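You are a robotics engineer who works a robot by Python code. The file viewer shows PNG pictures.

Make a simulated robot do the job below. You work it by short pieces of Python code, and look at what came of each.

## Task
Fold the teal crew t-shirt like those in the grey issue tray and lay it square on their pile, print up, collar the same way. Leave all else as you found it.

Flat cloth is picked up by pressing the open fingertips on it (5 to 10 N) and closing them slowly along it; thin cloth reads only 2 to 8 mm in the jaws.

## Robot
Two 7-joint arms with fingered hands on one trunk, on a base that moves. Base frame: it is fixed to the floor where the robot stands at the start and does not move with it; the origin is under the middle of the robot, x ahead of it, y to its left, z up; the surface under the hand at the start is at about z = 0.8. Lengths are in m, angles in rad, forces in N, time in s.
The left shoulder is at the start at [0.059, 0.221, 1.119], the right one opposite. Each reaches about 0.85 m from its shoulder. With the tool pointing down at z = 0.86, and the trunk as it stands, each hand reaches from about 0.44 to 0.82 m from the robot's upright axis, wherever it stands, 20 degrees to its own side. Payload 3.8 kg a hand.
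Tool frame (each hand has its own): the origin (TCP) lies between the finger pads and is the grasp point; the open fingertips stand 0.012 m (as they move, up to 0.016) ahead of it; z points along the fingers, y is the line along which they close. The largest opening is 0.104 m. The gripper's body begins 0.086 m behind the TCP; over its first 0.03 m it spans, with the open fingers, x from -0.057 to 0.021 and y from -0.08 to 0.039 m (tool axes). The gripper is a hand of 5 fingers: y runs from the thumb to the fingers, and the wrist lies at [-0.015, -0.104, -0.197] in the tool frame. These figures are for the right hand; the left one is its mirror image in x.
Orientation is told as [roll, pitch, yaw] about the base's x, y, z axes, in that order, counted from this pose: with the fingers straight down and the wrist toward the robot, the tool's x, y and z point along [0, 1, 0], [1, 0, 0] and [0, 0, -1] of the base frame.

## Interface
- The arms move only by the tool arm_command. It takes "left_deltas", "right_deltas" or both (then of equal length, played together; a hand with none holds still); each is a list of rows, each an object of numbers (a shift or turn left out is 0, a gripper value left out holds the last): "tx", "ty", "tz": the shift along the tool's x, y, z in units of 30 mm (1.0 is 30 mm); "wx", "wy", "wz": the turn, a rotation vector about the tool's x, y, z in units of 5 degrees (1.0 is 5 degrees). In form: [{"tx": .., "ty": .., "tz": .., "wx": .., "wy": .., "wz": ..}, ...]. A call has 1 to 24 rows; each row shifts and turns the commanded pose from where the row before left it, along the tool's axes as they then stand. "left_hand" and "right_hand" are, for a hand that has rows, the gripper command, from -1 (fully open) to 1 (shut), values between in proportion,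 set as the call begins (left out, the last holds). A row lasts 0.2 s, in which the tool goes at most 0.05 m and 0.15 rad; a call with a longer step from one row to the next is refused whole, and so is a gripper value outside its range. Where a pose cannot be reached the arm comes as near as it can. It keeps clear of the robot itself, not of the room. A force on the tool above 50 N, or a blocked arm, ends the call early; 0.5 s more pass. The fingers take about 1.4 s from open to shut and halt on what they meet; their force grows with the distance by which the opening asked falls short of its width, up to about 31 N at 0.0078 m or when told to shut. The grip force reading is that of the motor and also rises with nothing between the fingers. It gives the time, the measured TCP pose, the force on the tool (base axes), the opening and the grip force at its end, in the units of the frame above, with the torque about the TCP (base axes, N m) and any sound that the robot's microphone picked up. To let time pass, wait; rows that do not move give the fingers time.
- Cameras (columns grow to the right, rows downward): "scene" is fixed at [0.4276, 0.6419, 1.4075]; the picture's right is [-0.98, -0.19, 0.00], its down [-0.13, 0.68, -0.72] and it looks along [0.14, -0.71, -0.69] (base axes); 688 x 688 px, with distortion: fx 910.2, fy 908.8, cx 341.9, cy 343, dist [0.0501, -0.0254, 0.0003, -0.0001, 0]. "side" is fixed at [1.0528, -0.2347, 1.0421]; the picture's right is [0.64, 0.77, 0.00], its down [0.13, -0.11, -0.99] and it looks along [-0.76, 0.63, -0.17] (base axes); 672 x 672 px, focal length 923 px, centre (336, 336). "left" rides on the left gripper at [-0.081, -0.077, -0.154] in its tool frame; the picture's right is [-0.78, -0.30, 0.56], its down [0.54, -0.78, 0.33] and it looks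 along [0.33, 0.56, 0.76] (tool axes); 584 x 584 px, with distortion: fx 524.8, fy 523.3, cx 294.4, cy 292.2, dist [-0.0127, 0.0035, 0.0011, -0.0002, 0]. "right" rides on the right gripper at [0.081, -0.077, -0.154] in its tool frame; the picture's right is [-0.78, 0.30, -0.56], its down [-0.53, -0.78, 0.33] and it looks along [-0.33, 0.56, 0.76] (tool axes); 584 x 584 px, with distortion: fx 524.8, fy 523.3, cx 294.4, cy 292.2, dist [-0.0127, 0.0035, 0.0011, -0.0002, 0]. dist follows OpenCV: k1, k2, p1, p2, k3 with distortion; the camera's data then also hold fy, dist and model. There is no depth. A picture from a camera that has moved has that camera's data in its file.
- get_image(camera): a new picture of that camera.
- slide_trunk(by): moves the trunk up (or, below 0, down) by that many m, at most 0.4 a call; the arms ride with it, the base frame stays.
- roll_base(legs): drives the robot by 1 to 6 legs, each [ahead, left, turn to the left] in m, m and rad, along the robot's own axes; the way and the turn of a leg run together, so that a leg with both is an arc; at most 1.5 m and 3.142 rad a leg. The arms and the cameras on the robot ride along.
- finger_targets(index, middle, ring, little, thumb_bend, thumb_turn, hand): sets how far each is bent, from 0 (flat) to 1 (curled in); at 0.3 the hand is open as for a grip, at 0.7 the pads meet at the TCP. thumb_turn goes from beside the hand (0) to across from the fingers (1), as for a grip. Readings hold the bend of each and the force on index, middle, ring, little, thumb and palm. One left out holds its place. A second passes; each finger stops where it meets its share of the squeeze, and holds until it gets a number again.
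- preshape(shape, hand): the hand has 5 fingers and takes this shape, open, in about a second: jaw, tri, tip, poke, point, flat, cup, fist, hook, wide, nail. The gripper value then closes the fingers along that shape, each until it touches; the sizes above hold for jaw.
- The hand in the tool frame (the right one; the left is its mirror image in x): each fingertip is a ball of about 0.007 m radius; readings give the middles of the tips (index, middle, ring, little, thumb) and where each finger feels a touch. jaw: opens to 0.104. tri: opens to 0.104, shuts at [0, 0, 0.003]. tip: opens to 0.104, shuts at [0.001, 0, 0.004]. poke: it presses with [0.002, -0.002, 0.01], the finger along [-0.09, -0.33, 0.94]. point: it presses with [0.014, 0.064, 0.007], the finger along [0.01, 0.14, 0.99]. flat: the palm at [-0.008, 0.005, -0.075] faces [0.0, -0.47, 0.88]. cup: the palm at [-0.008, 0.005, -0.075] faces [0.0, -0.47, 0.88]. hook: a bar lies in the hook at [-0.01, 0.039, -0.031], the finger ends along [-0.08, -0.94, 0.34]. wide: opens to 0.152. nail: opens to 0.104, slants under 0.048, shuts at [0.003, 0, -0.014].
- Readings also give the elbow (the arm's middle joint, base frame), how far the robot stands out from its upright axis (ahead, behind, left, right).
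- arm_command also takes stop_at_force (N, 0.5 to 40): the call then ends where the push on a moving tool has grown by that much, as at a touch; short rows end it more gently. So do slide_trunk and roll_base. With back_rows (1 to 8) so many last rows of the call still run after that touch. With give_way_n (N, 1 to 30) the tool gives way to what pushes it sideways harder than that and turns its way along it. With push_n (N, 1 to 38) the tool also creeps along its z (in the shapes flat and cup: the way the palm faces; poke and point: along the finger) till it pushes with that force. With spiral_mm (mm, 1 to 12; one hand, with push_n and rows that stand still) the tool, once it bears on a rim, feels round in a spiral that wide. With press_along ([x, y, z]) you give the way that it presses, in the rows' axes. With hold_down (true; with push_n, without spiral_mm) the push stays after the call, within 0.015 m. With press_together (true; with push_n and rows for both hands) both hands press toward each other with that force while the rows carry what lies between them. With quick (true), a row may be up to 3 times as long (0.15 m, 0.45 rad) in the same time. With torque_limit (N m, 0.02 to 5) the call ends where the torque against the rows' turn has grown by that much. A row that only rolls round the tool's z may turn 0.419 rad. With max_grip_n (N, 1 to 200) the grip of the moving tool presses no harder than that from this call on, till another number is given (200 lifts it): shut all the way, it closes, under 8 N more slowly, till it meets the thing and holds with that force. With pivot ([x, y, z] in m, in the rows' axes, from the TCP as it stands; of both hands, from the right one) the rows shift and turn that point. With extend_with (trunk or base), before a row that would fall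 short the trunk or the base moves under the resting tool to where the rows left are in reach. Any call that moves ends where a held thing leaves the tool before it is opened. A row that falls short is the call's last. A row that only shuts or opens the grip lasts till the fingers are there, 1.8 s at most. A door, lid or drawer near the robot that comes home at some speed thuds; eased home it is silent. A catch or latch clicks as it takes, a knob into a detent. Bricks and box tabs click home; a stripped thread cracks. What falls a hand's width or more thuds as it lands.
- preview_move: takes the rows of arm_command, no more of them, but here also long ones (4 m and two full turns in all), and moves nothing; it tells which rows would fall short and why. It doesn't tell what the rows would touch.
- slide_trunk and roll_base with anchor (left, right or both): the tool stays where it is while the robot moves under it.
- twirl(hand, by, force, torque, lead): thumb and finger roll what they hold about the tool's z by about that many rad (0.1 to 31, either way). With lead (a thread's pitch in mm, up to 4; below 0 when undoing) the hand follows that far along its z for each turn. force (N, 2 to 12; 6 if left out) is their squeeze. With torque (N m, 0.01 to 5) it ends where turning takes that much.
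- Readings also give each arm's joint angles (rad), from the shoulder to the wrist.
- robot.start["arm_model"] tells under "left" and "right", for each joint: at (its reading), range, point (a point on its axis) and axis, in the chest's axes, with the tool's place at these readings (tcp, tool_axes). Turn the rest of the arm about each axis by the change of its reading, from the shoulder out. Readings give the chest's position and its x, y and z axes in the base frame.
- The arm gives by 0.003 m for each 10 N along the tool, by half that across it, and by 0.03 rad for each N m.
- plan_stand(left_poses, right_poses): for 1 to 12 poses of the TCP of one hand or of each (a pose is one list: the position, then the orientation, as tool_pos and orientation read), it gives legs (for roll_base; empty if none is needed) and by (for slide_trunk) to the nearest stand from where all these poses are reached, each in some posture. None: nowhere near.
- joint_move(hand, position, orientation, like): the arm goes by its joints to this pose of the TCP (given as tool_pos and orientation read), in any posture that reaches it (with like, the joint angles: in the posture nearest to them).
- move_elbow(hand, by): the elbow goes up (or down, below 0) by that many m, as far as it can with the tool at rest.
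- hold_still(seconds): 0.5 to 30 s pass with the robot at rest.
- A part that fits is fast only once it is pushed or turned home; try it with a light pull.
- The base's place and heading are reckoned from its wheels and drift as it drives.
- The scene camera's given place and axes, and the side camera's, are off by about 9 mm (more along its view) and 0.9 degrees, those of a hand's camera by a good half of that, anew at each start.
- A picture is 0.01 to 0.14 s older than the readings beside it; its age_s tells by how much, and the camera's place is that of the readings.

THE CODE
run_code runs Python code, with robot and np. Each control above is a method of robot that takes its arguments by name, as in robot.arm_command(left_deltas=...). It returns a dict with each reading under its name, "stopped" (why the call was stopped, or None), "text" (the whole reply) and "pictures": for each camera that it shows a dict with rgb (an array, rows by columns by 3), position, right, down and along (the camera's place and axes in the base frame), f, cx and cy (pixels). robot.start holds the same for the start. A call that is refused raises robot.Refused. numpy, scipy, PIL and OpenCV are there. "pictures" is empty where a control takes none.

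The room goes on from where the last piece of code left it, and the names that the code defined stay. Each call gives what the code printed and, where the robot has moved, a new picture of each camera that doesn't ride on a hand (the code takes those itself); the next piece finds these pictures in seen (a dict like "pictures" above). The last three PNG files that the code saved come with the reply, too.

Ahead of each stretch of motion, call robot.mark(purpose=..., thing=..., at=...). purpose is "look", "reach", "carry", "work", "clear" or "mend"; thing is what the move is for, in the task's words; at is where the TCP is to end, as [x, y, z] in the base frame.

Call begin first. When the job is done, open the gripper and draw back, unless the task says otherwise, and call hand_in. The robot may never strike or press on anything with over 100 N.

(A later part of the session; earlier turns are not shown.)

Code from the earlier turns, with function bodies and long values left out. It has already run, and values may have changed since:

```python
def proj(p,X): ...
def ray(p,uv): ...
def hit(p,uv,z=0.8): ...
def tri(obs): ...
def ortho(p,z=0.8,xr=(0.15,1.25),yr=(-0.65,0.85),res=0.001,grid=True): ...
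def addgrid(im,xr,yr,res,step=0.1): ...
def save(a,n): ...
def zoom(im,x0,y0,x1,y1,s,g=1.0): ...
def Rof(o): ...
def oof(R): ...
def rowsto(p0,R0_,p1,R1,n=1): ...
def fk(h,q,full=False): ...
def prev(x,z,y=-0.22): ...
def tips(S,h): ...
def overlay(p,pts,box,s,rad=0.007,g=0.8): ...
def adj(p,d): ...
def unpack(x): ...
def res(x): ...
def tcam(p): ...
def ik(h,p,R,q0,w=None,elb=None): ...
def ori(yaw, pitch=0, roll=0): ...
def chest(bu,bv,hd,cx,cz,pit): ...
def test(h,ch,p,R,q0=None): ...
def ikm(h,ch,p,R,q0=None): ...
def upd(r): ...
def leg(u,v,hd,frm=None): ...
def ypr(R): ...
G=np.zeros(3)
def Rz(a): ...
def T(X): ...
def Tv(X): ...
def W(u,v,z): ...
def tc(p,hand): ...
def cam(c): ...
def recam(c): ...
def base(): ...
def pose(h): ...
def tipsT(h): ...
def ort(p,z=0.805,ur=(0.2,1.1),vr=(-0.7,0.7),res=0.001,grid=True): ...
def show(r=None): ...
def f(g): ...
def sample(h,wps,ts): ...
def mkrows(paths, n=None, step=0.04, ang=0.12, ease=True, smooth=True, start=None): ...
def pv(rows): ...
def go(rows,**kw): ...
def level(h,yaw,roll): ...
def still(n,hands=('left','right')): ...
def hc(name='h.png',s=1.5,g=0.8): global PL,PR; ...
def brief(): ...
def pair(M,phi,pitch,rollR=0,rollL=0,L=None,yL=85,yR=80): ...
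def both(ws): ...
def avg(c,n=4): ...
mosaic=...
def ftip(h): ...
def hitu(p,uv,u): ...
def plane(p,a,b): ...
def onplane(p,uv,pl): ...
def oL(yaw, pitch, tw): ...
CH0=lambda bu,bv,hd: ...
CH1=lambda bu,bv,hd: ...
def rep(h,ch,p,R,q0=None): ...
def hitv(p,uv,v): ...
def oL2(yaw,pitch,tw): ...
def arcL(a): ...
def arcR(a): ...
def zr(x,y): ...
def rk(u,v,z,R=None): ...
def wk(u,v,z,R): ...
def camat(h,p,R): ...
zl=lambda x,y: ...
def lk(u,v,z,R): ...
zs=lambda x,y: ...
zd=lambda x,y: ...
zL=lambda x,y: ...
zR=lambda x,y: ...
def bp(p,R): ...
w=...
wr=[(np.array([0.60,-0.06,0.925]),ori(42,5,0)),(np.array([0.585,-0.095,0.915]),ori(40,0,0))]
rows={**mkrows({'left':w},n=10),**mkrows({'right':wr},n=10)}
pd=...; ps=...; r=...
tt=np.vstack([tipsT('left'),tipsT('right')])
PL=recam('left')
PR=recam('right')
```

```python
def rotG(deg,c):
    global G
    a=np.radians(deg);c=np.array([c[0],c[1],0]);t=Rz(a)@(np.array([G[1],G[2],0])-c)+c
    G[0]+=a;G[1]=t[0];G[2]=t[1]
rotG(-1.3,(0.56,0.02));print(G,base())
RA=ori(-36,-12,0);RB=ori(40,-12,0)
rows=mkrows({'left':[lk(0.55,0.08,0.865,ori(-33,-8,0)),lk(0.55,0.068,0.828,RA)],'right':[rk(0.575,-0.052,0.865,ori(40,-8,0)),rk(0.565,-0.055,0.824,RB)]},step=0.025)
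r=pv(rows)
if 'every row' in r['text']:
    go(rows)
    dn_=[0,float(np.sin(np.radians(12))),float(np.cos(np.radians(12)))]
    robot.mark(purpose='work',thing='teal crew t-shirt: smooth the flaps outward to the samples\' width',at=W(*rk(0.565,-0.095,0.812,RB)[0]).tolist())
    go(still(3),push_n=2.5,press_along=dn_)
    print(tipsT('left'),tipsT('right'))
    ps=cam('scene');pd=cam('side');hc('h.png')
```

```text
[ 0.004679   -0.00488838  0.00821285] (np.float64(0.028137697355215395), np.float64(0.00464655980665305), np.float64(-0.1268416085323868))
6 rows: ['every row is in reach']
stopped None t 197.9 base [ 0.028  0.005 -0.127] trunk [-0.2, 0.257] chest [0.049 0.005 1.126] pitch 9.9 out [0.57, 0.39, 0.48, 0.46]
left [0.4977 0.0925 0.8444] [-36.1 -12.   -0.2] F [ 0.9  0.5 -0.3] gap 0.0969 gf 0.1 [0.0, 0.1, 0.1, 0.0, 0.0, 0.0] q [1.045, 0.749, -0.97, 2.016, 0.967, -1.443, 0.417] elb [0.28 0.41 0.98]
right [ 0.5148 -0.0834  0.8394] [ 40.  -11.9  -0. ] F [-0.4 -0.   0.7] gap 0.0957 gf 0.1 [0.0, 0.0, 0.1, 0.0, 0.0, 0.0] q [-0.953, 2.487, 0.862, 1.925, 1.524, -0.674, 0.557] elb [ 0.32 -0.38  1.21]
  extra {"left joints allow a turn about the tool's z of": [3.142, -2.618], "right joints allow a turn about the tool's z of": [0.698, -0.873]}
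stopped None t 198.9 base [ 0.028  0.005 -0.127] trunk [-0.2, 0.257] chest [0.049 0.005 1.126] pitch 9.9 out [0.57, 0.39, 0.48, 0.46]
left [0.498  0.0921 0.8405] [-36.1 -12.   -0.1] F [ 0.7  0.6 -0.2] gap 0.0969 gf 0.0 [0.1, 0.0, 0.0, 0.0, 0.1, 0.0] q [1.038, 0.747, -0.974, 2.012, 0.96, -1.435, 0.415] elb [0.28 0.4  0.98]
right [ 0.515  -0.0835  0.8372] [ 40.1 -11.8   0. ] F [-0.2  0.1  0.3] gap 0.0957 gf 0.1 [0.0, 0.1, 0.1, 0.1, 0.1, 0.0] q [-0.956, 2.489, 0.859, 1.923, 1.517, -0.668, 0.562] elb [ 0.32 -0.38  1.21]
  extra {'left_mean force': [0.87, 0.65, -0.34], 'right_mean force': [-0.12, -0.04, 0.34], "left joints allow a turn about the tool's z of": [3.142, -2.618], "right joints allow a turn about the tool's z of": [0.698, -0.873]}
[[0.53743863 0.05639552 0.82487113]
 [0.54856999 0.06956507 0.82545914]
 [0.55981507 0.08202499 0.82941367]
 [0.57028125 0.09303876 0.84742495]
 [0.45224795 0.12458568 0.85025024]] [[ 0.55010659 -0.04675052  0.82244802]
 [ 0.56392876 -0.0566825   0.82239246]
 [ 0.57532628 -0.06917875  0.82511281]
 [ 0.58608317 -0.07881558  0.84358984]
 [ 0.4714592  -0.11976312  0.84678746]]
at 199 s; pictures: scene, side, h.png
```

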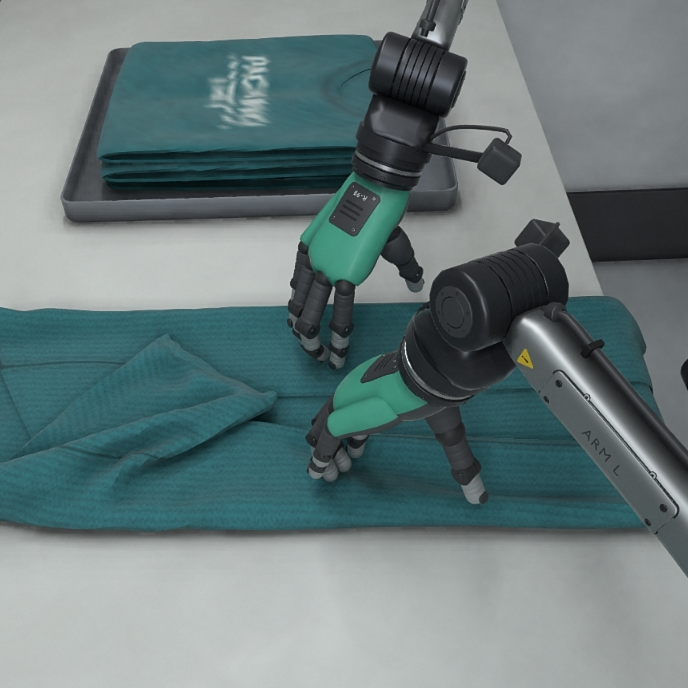

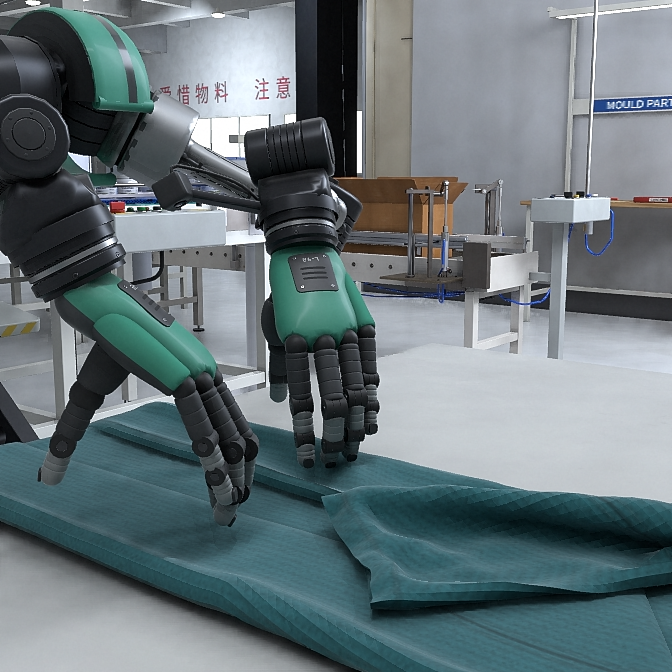

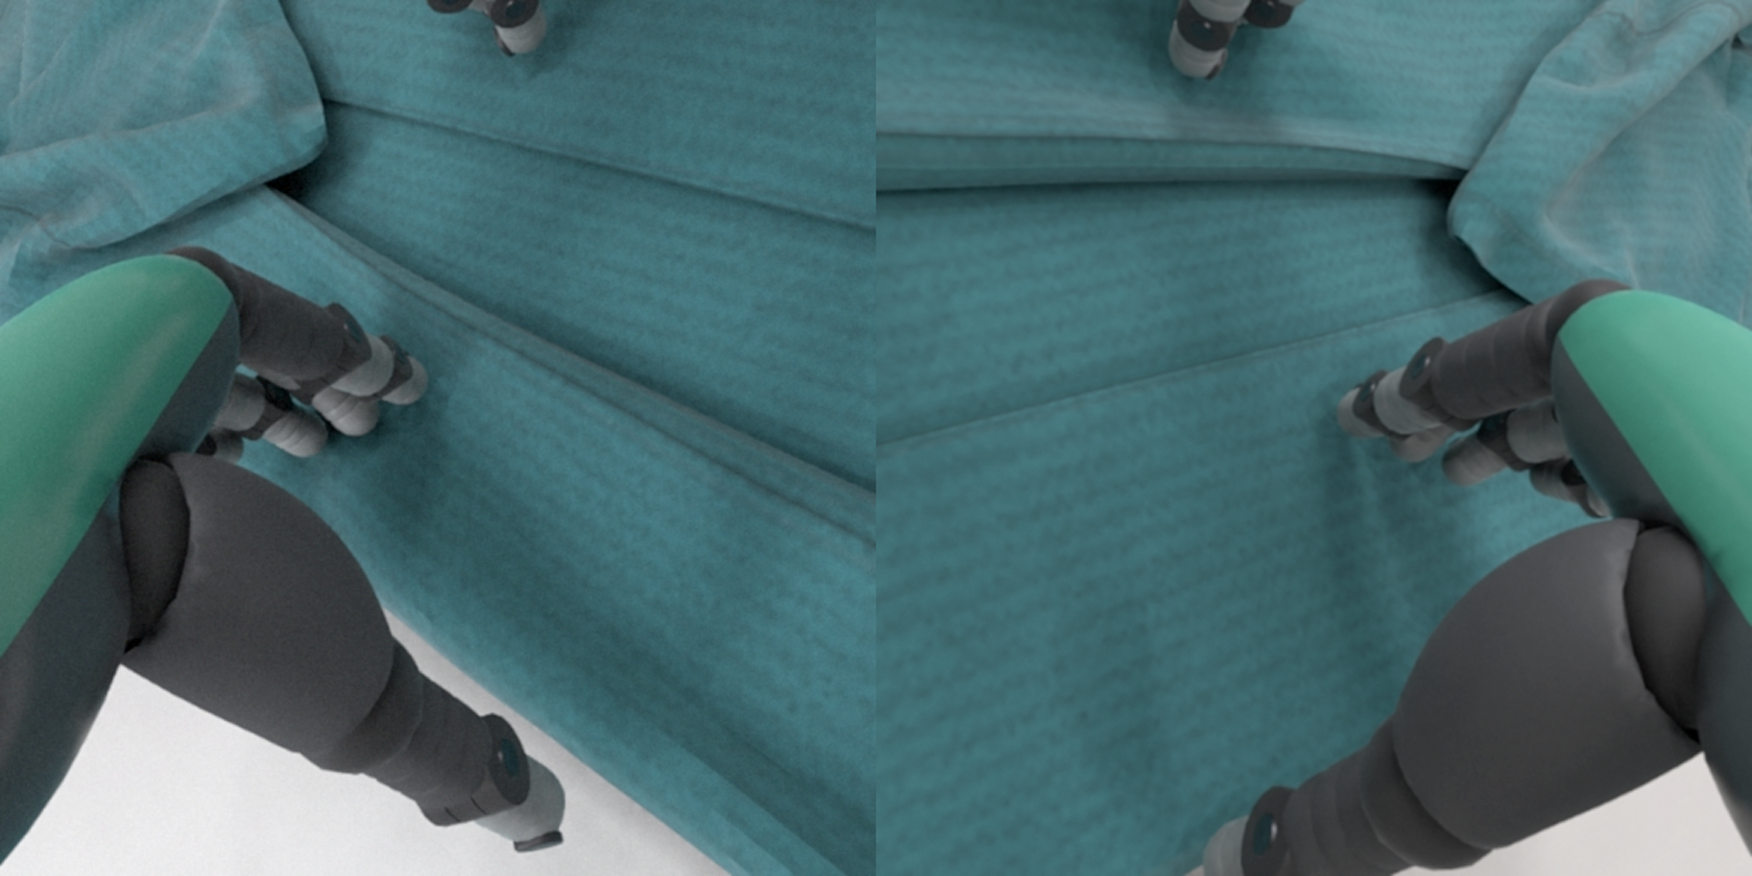

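```python
pl,Rl=pose('left');pr,Rr=pose('right')
go(mkrows({'left':[(pl+np.array([0,0,-0.017]),Rl)],'right':[(pr+np.array([0,0,-0.0125]),Rr)]},n=5,ease=False),stop_at_force=3.5)
print(tipsT('left')[:3],tipsT('right')[:3])
ps=cam('scene');pd=cam('side');hc('h.png');ps0=ps
```

```text
stopped stopped in row 5 (left hand): the force on the tool changed by as much as was asked; the commanded pose now lies on the row's line, as far along as the tool got t 200.6 base [ 0.028  0.005 -0.127] trunk [-0.2, 0.257] chest [0.049 0.005 1.126] pitch 9.9 out [0.57, 0.39, 0.48, 0.45]
left [0.4981 0.092  0.8274] [-35.9 -11.8  -0.1] F [0.  0.6 2.2] gap 0.0972 gf 0.1 [0.0, 0.1, 0.1, 0.0, 0.0, 0.1] q [1.014, 0.75, -0.984, 2.004, 0.935, -1.405, 0.412] elb [0.27 0.41 0.98]
right [ 0.5145 -0.083   0.8275] [ 40.  -11.8   0. ] F [-0.1  0.  -0.1] gap 0.0957 gf 0.1 [0.1, 0.2, 0.0, 0.1, 0.0, 0.0] q [-0.974, 2.498, 0.848, 1.918, 1.489, -0.649, 0.583] elb [ 0.32 -0.37  1.2 ]
  extra {"left joints allow a turn about the tool's z of": [3.142, -2.618], "right joints allow a turn about the tool's z of": [0.698, -0.873], 'stopped in row 5 (left hand)': "the force on the tool changed by as much as was asked; the commanded pose now lies on the row's line, as far along as the tool got"}
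[[0.53719612 0.05655279 0.81183603]
 [0.54850037 0.06923111 0.81171716]
 [0.56005681 0.08208529 0.81648147]] [[ 0.54968295 -0.04629845  0.81274802]
 [ 0.56304687 -0.05610362  0.8125376 ]
 [ 0.57485775 -0.06877708  0.81541281]]
at 201 s; pictures: scene, side, h.png
```

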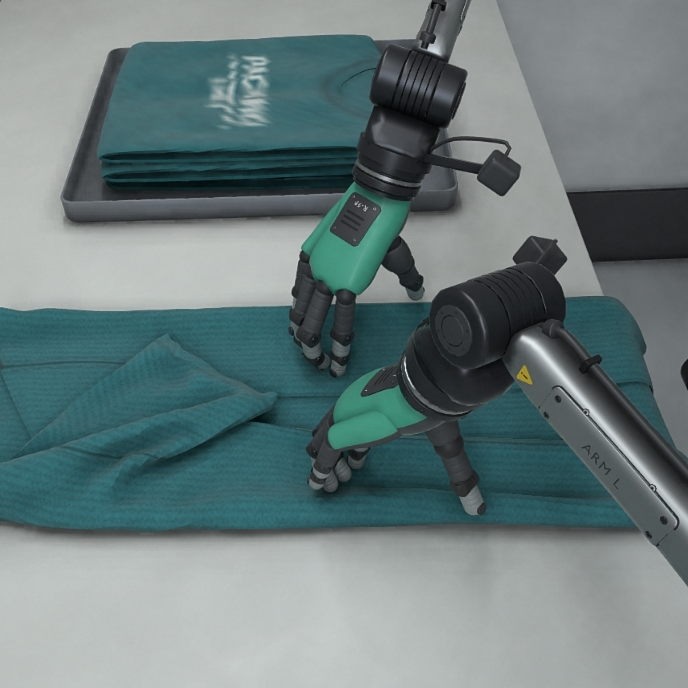

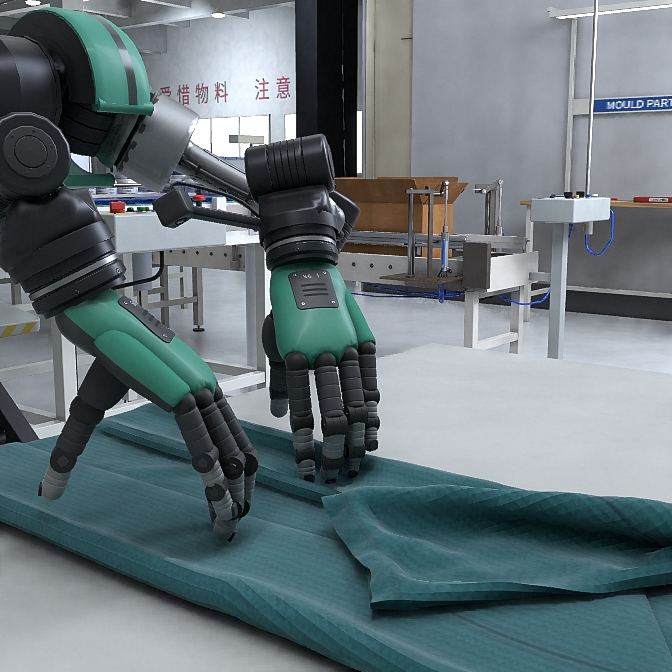

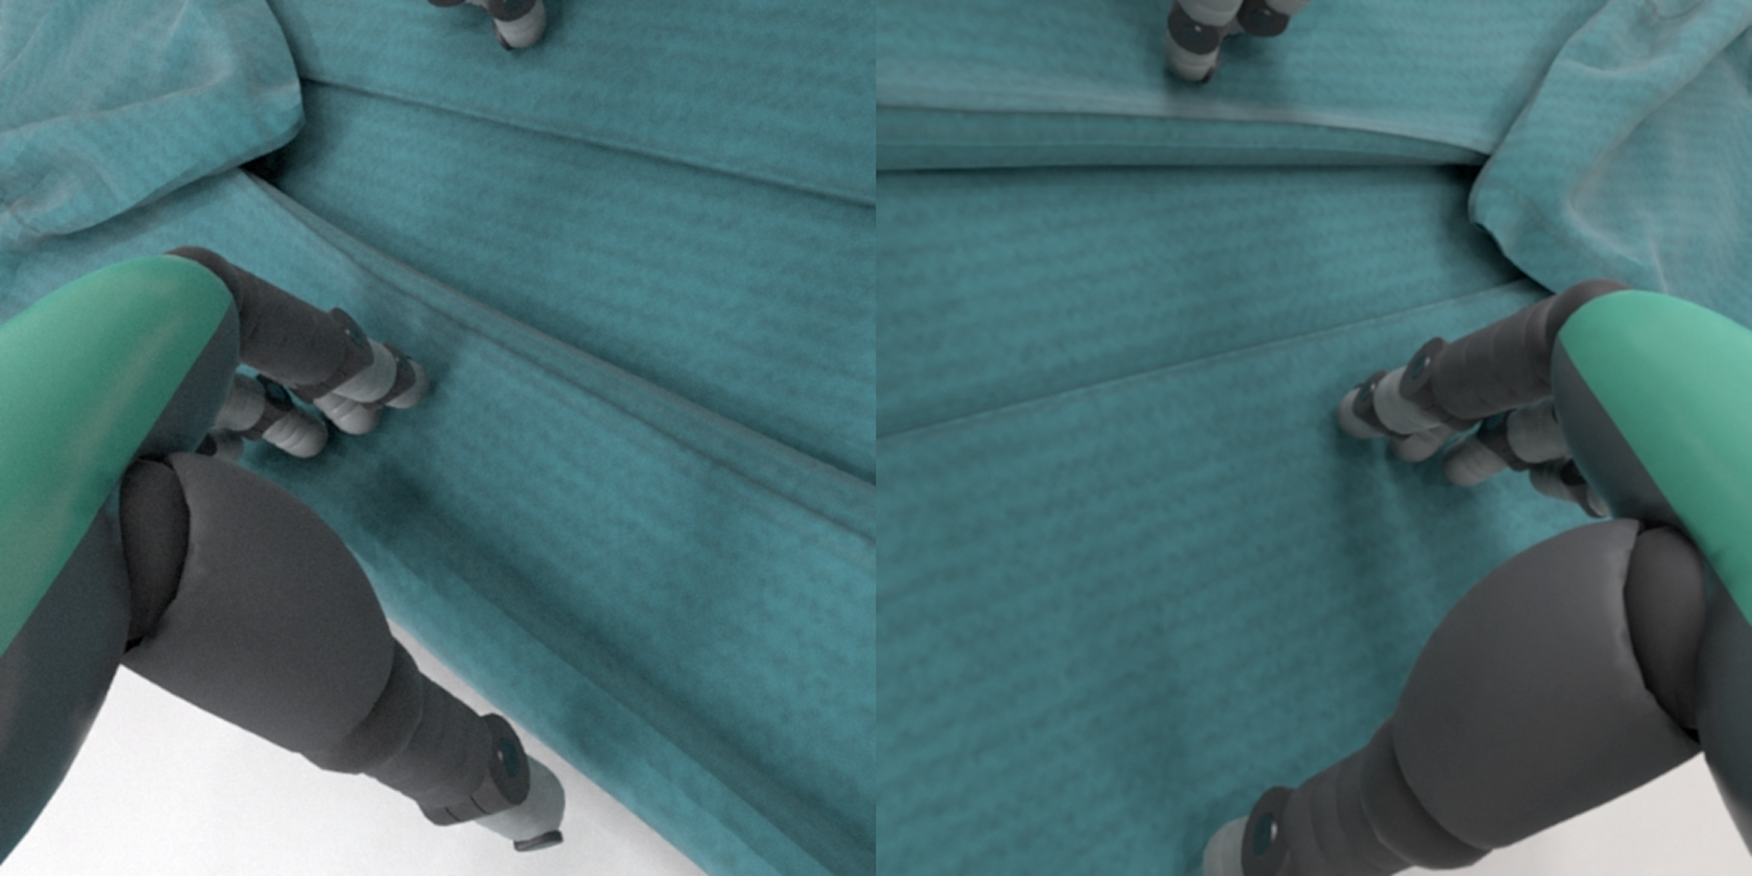

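```python
pr,Rr=pose('right')
go(mkrows({'right':[(pr+np.array([0,0,-0.007]),Rr)]},n=4,ease=False),stop_at_force=1.3)
pr,Rr=pose('right');print(tipsT('right')[:3])
go(mkrows({'right':[(pr+np.array([0,-0.02,0]),Rr)]},n=5))
ps=cam('scene');pd=cam('side');hc('h.png')
save(mosaic([ps0,ps],z=0.812,vr=(-0.25,0.25),ur=(0.2,0.95),res=0.0007),'m.png')
```

```text
stopped stopped in row 3 (right hand): the force on the tool changed by as much as was asked; the commanded pose now lies on the row's line, as far along as the tool got t 201.8 base [ 0.028  0.005 -0.127] trunk [-0.2, 0.257] chest [0.049 0.005 1.126] pitch 9.9 out [0.57, 0.39, 0.48, 0.45]
left [0.498  0.0921 0.8276] [-35.9 -11.7  -0.1] F [0.1 0.3 1. ] gap 0.0972 gf 0.0 [0.1, 0.0, 0.0, 0.0, 0.0, 0.0] q [1.014, 0.752, -0.984, 2.007, 0.935, -1.405, 0.414] elb [0.27 0.41 0.98]
right [ 0.5146 -0.0827  0.8254] [ 40.  -11.7   0. ] F [-0.1 -0.1  1.4] gap 0.0954 gf 0.0 [0.0, 0.0, 0.0, 0.0, 0.0, 0.0] q [-0.977, 2.501, 0.845, 1.916, 1.482, -0.644, 0.588] elb [ 0.32 -0.37  1.2 ]
  extra {"right joints allow a turn about the tool's z of": [0.698, -0.873], 'stopped in row 3 (right hand)': "the force on the tool changed by as much as was asked; the commanded pose now lies on the row's line, as far along as the tool got"}
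[[ 0.54968806 -0.0453778   0.80957066]
 [ 0.56325795 -0.05618478  0.80997931]
 [ 0.57503984 -0.06849103  0.81342363]]
stopped None t 203.4 base [ 0.028  0.005 -0.127] trunk [-0.2, 0.257] chest [0.049 0.005 1.126] pitch 9.9 out [0.57, 0.39, 0.48, 0.47]
left [0.498  0.0919 0.8279] [-36.1 -11.6  -0.1] F [ 0.1 -0.1  1. ] gap 0.0969 gf 0.1 [0.1, 0.0, 0.0, 0.0, 0.0, 0.1] q [1.014, 0.75, -0.984, 2.007, 0.935, -1.403, 0.412] elb [0.27 0.41 0.98]
right [ 0.5143 -0.1027  0.8255] [ 40.2 -11.6  -0. ] F [-0.1  1.3  1.7] gap 0.0966 gf 0.1 [0.0, 0.0, 0.1, 0.0, 0.0, 0.0] q [-0.963, 2.443, 0.824, 1.934, 1.497, -0.639, 0.527] elb [ 0.31 -0.39  1.2 ]
  extra {"right joints allow a turn about the tool's z of": [0.873, -1.047]}
at 204 s; pictures: scene, side, h.png, m.png
```

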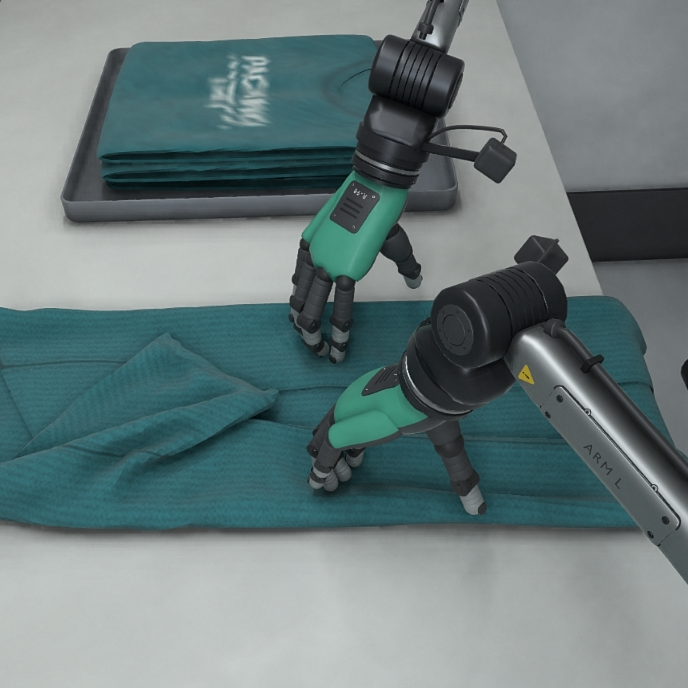

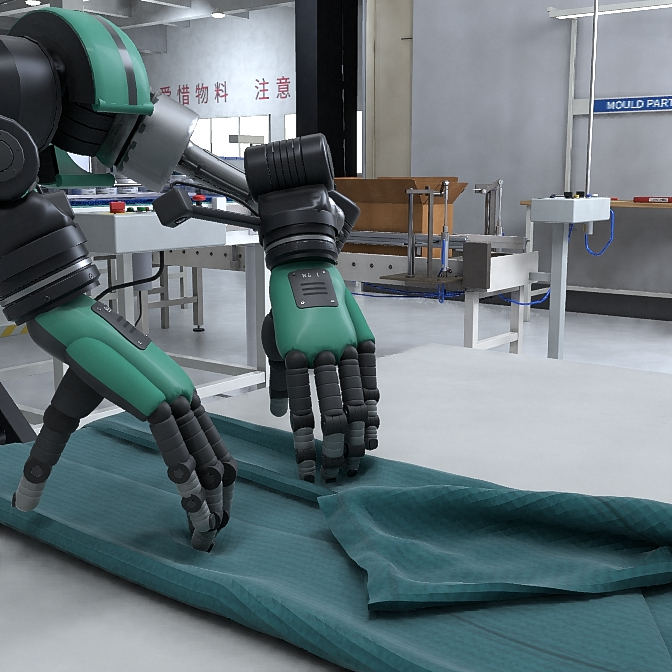

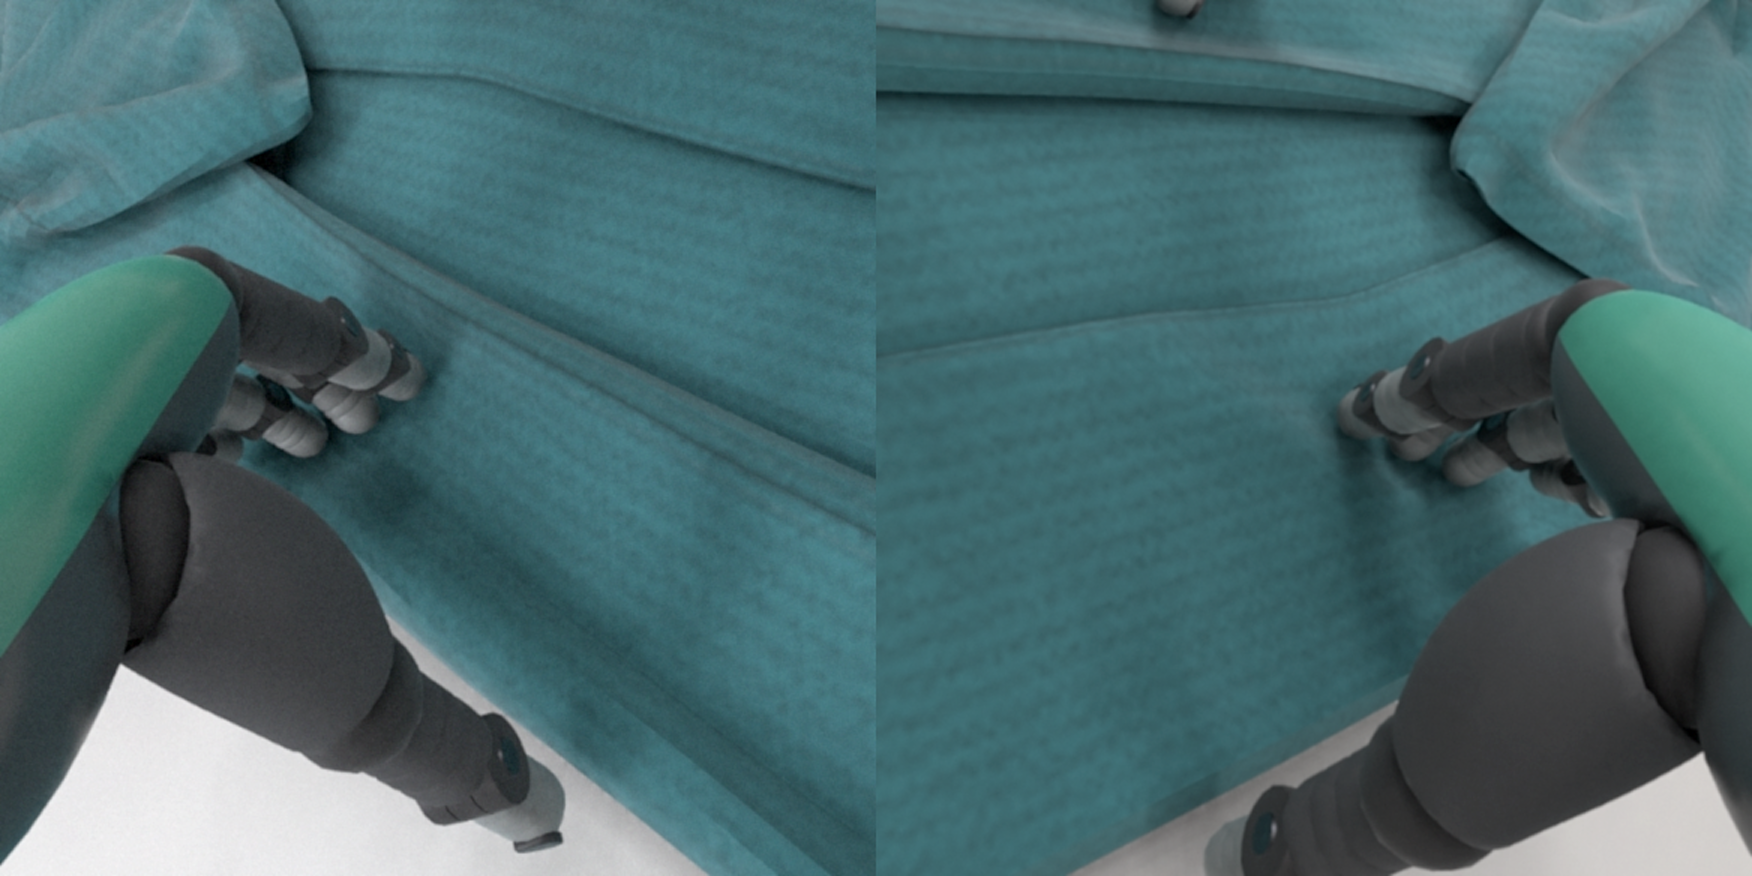

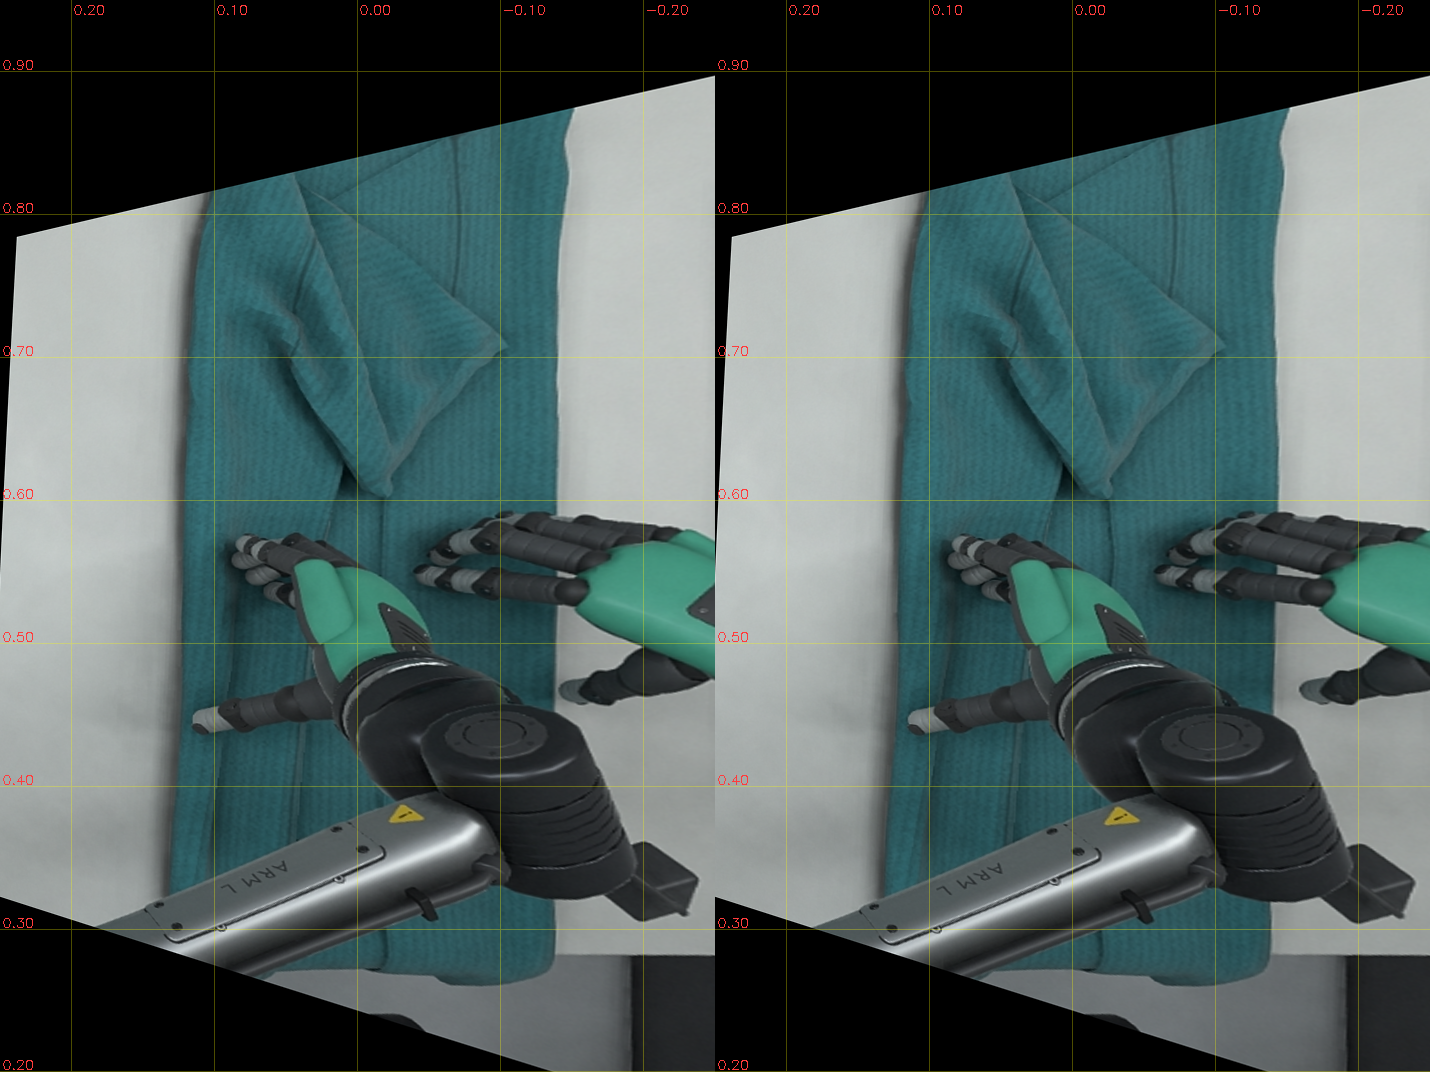

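```python
pl,Rl=pose('left');pr,Rr=pose('right')
go(mkrows({'right':[(pr+np.array([0,-0.024,-0.0005]),Rr)],'left':[(pl+np.array([0,0.018,-0.0015]),Rl)]},n=6))
ps=cam('scene');pd=cam('side');hc('h.png')
save(mosaic([ps0,ps],z=0.812,vr=(-0.25,0.25),ur=(0.2,0.95),res=0.0007),'m.png')
```

```text
stopped None t 205.3 base [ 0.028  0.005 -0.127] trunk [-0.2, 0.257] chest [0.049 0.005 1.126] pitch 9.9 out [0.57, 0.39, 0.49, 0.49]
left [0.498  0.1094 0.827 ] [-36.1 -11.5  -0.1] F [ 0.4 -2.   2.9] gap 0.0966 gf 0.0 [0.1, 0.0, 0.1, 0.1, 0.0, 0.0] q [0.993, 0.806, -0.962, 2.023, 0.962, -1.377, 0.38] elb [0.26 0.42 0.98]
right [ 0.5141 -0.127   0.8253] [ 40.1 -11.7  -0.1] F [0.2 0.6 1. ] gap 0.0954 gf 0.1 [0.1, 0.0, 0.0, 0.0, 0.0, 0.0] q [-0.946, 2.375, 0.799, 1.944, 1.52, -0.637, 0.45] elb [ 0.3 -0.4  1.2]
  extra {"left joints allow a turn about the tool's z of": [3.142, -2.618], "right joints allow a turn about the tool's z of": [1.047, -1.047]}
at 206 s; pictures: scene, side, h.png, m.png
```

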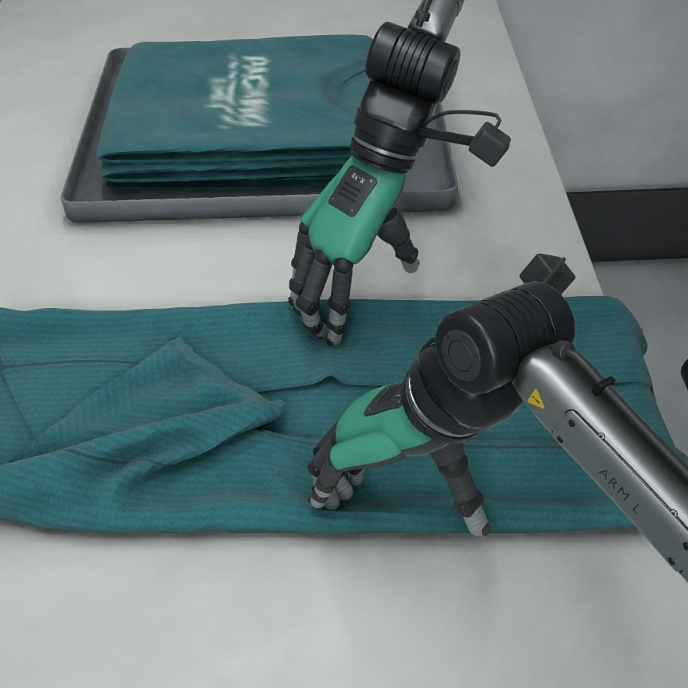

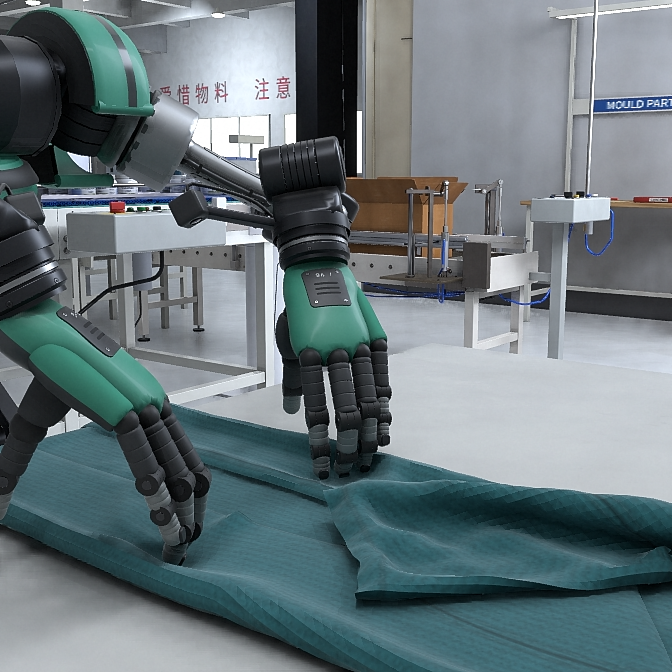

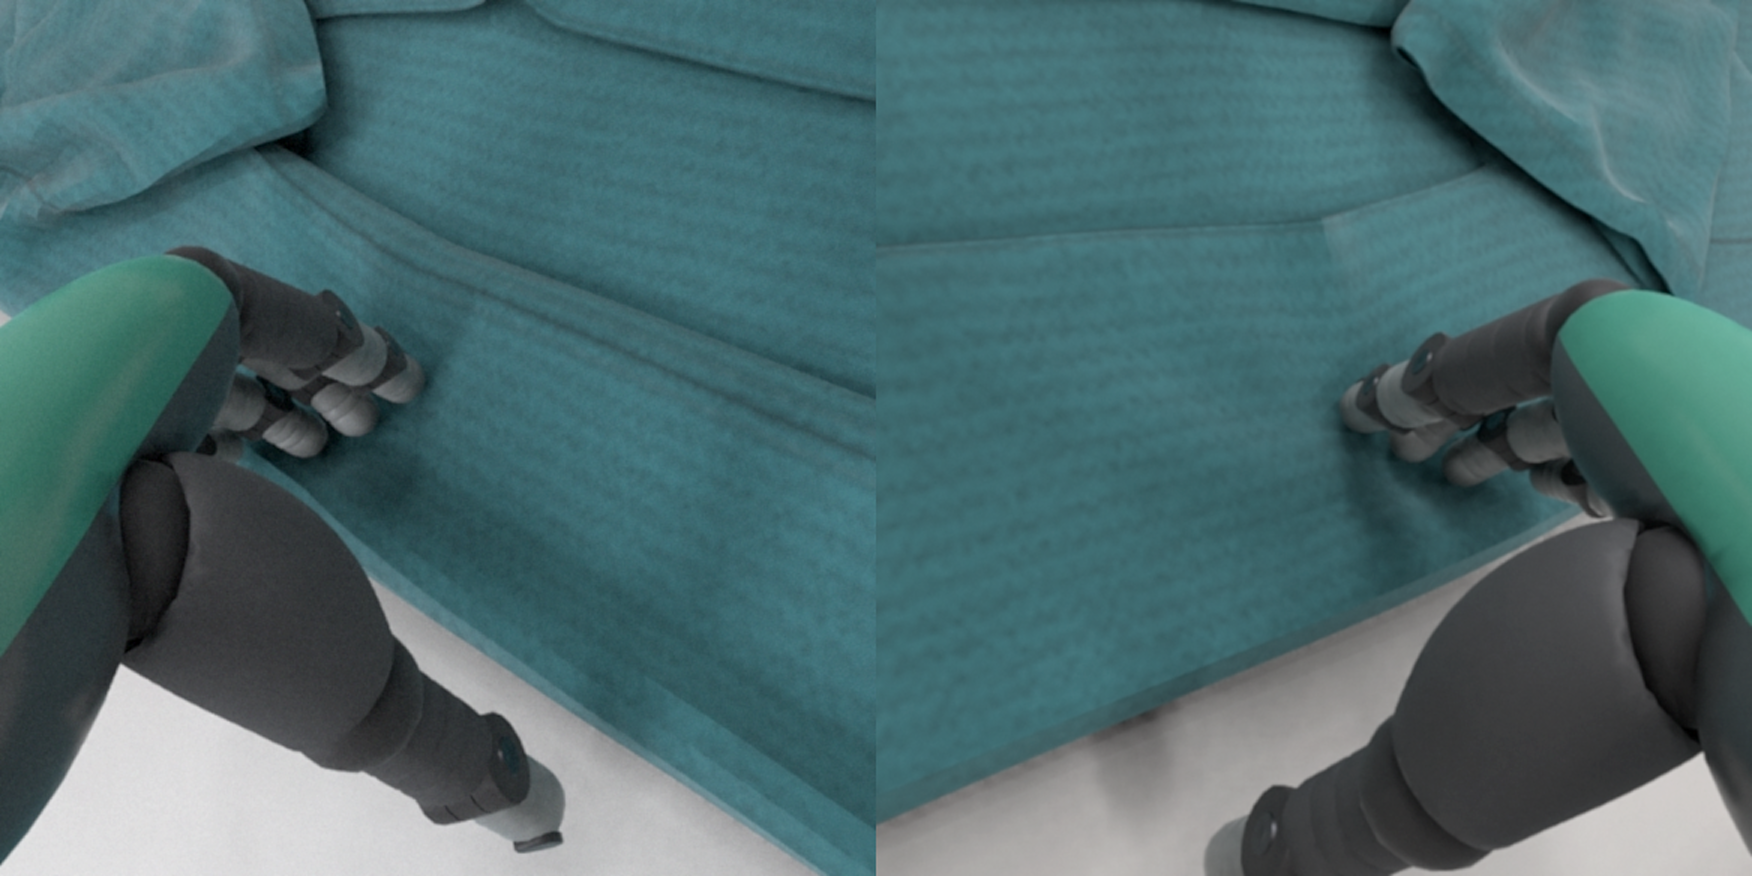

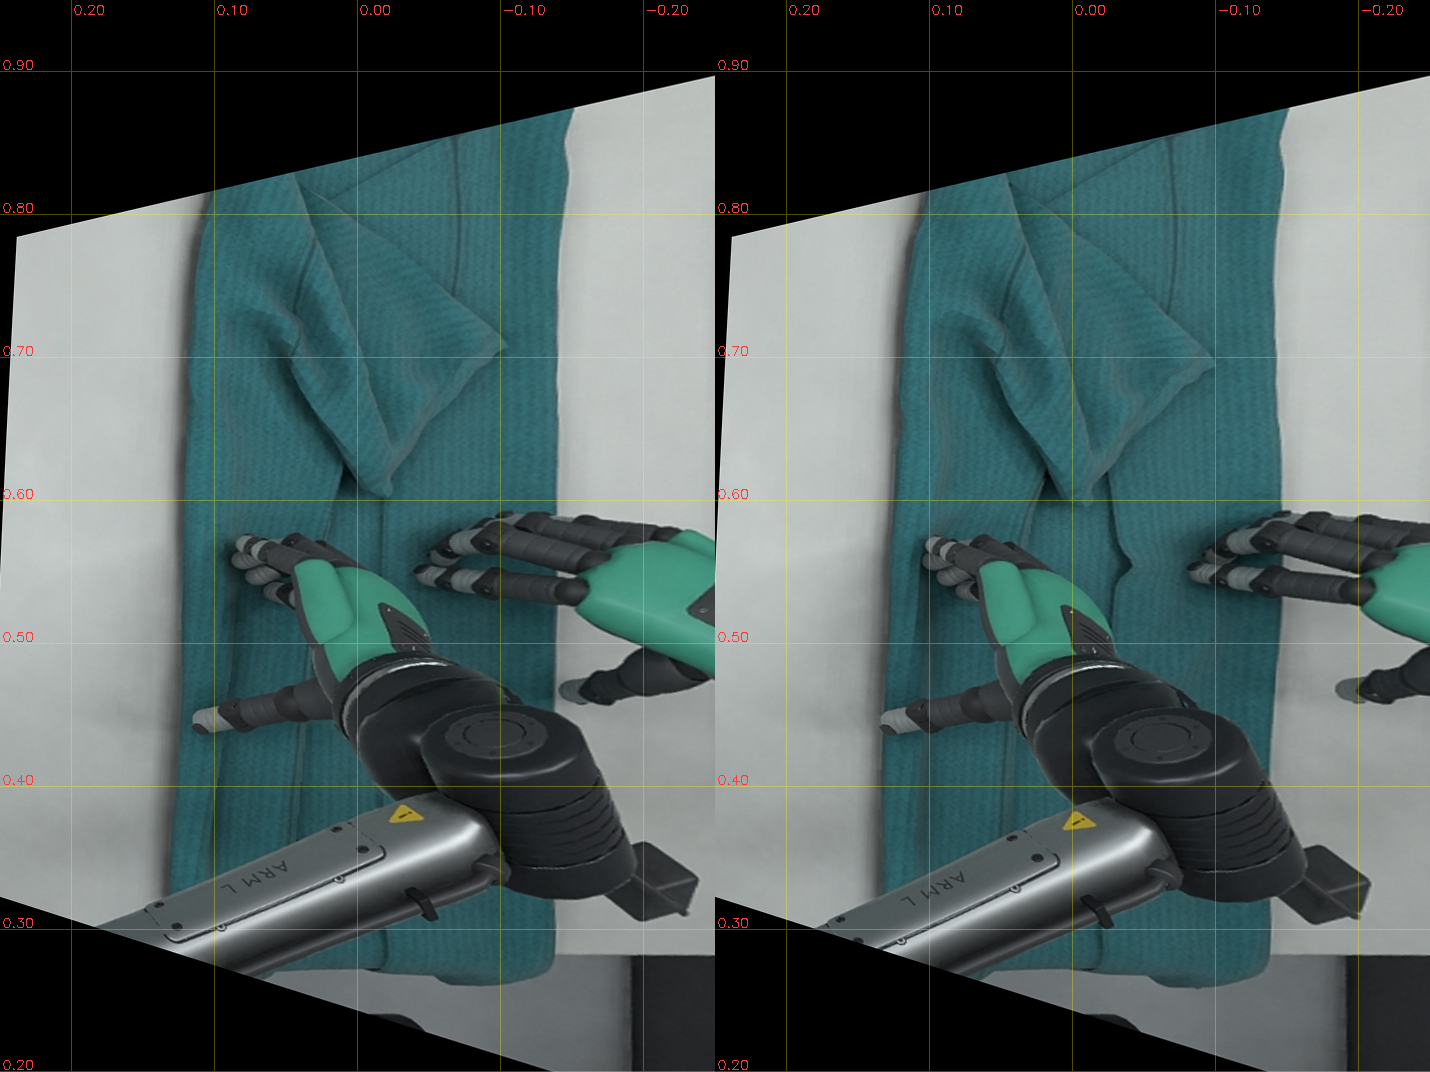

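```python
pl,Rl=pose('left');pr,Rr=pose('right')
rows=mkrows({'left':[(pl+np.array([0,0,0.03]),Rl),(np.array([0.60,0.125,0.905]),ori(-24,-2,0)),(np.array([0.73,0.125,0.915]),ori(-12,4,0))],
             'right':[(pr+np.array([0,0,0.03]),Rr),(np.array([0.61,-0.15,0.905]),ori(26,-2,0)),(np.array([0.73,-0.155,0.915]),ori(12,4,0))]},step=0.04)
r=pv(rows)
if 'every row' in r['text']:
    robot.mark(purpose='reach',thing='teal crew t-shirt: both shoulder corners',at=W(0.86,0.07,0.812).tolist())
    go(rows,left_hand=-0.2,right_hand=-0.2)
    ps=cam('scene');pd=cam('side');hc('h.png')
    save(mosaic([ps,PL,PR],z=0.808,vr=(-0.22,0.2),ur=(0.5,0.98),res=0.0007),'m.png')
```

```text
8 rows: ['every row is in reach']
stopped None t 208.6 base [ 0.028  0.005 -0.127] trunk [-0.2, 0.257] chest [0.049 0.005 1.126] pitch 9.9 out [0.77, 0.39, 0.41, 0.44]
left [0.7302 0.1259 0.9131] [-12.    3.7   0. ] F [0.6 0.1 0.5] gap 0.063 gf 0.0 [0.0, 0.0, 0.0, 0.0, 0.0, 0.0] q [1.316, 0.45, -0.911, 1.279, 0.763, -1.211, 0.426] elb [0.35 0.33 1.02]
right [ 0.7306 -0.1551  0.9131] [12.   3.8  0.1] F [ 0.5 -0.2  0.4] gap 0.0627 gf 0.1 [0.0, 0.1, 0.1, 0.1, 0.0, 0.1] q [-1.155, 2.559, 1.129, 1.283, 1.45, -0.716, 0.63] elb [ 0.34 -0.36  1.17]
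  extra {"left joints allow a turn about the tool's z of": [1.047, -1.396], "right joints allow a turn about the tool's z of": [0.0, -0.349]}
at 209 s; pictures: scene, side, h.png, m.png
```

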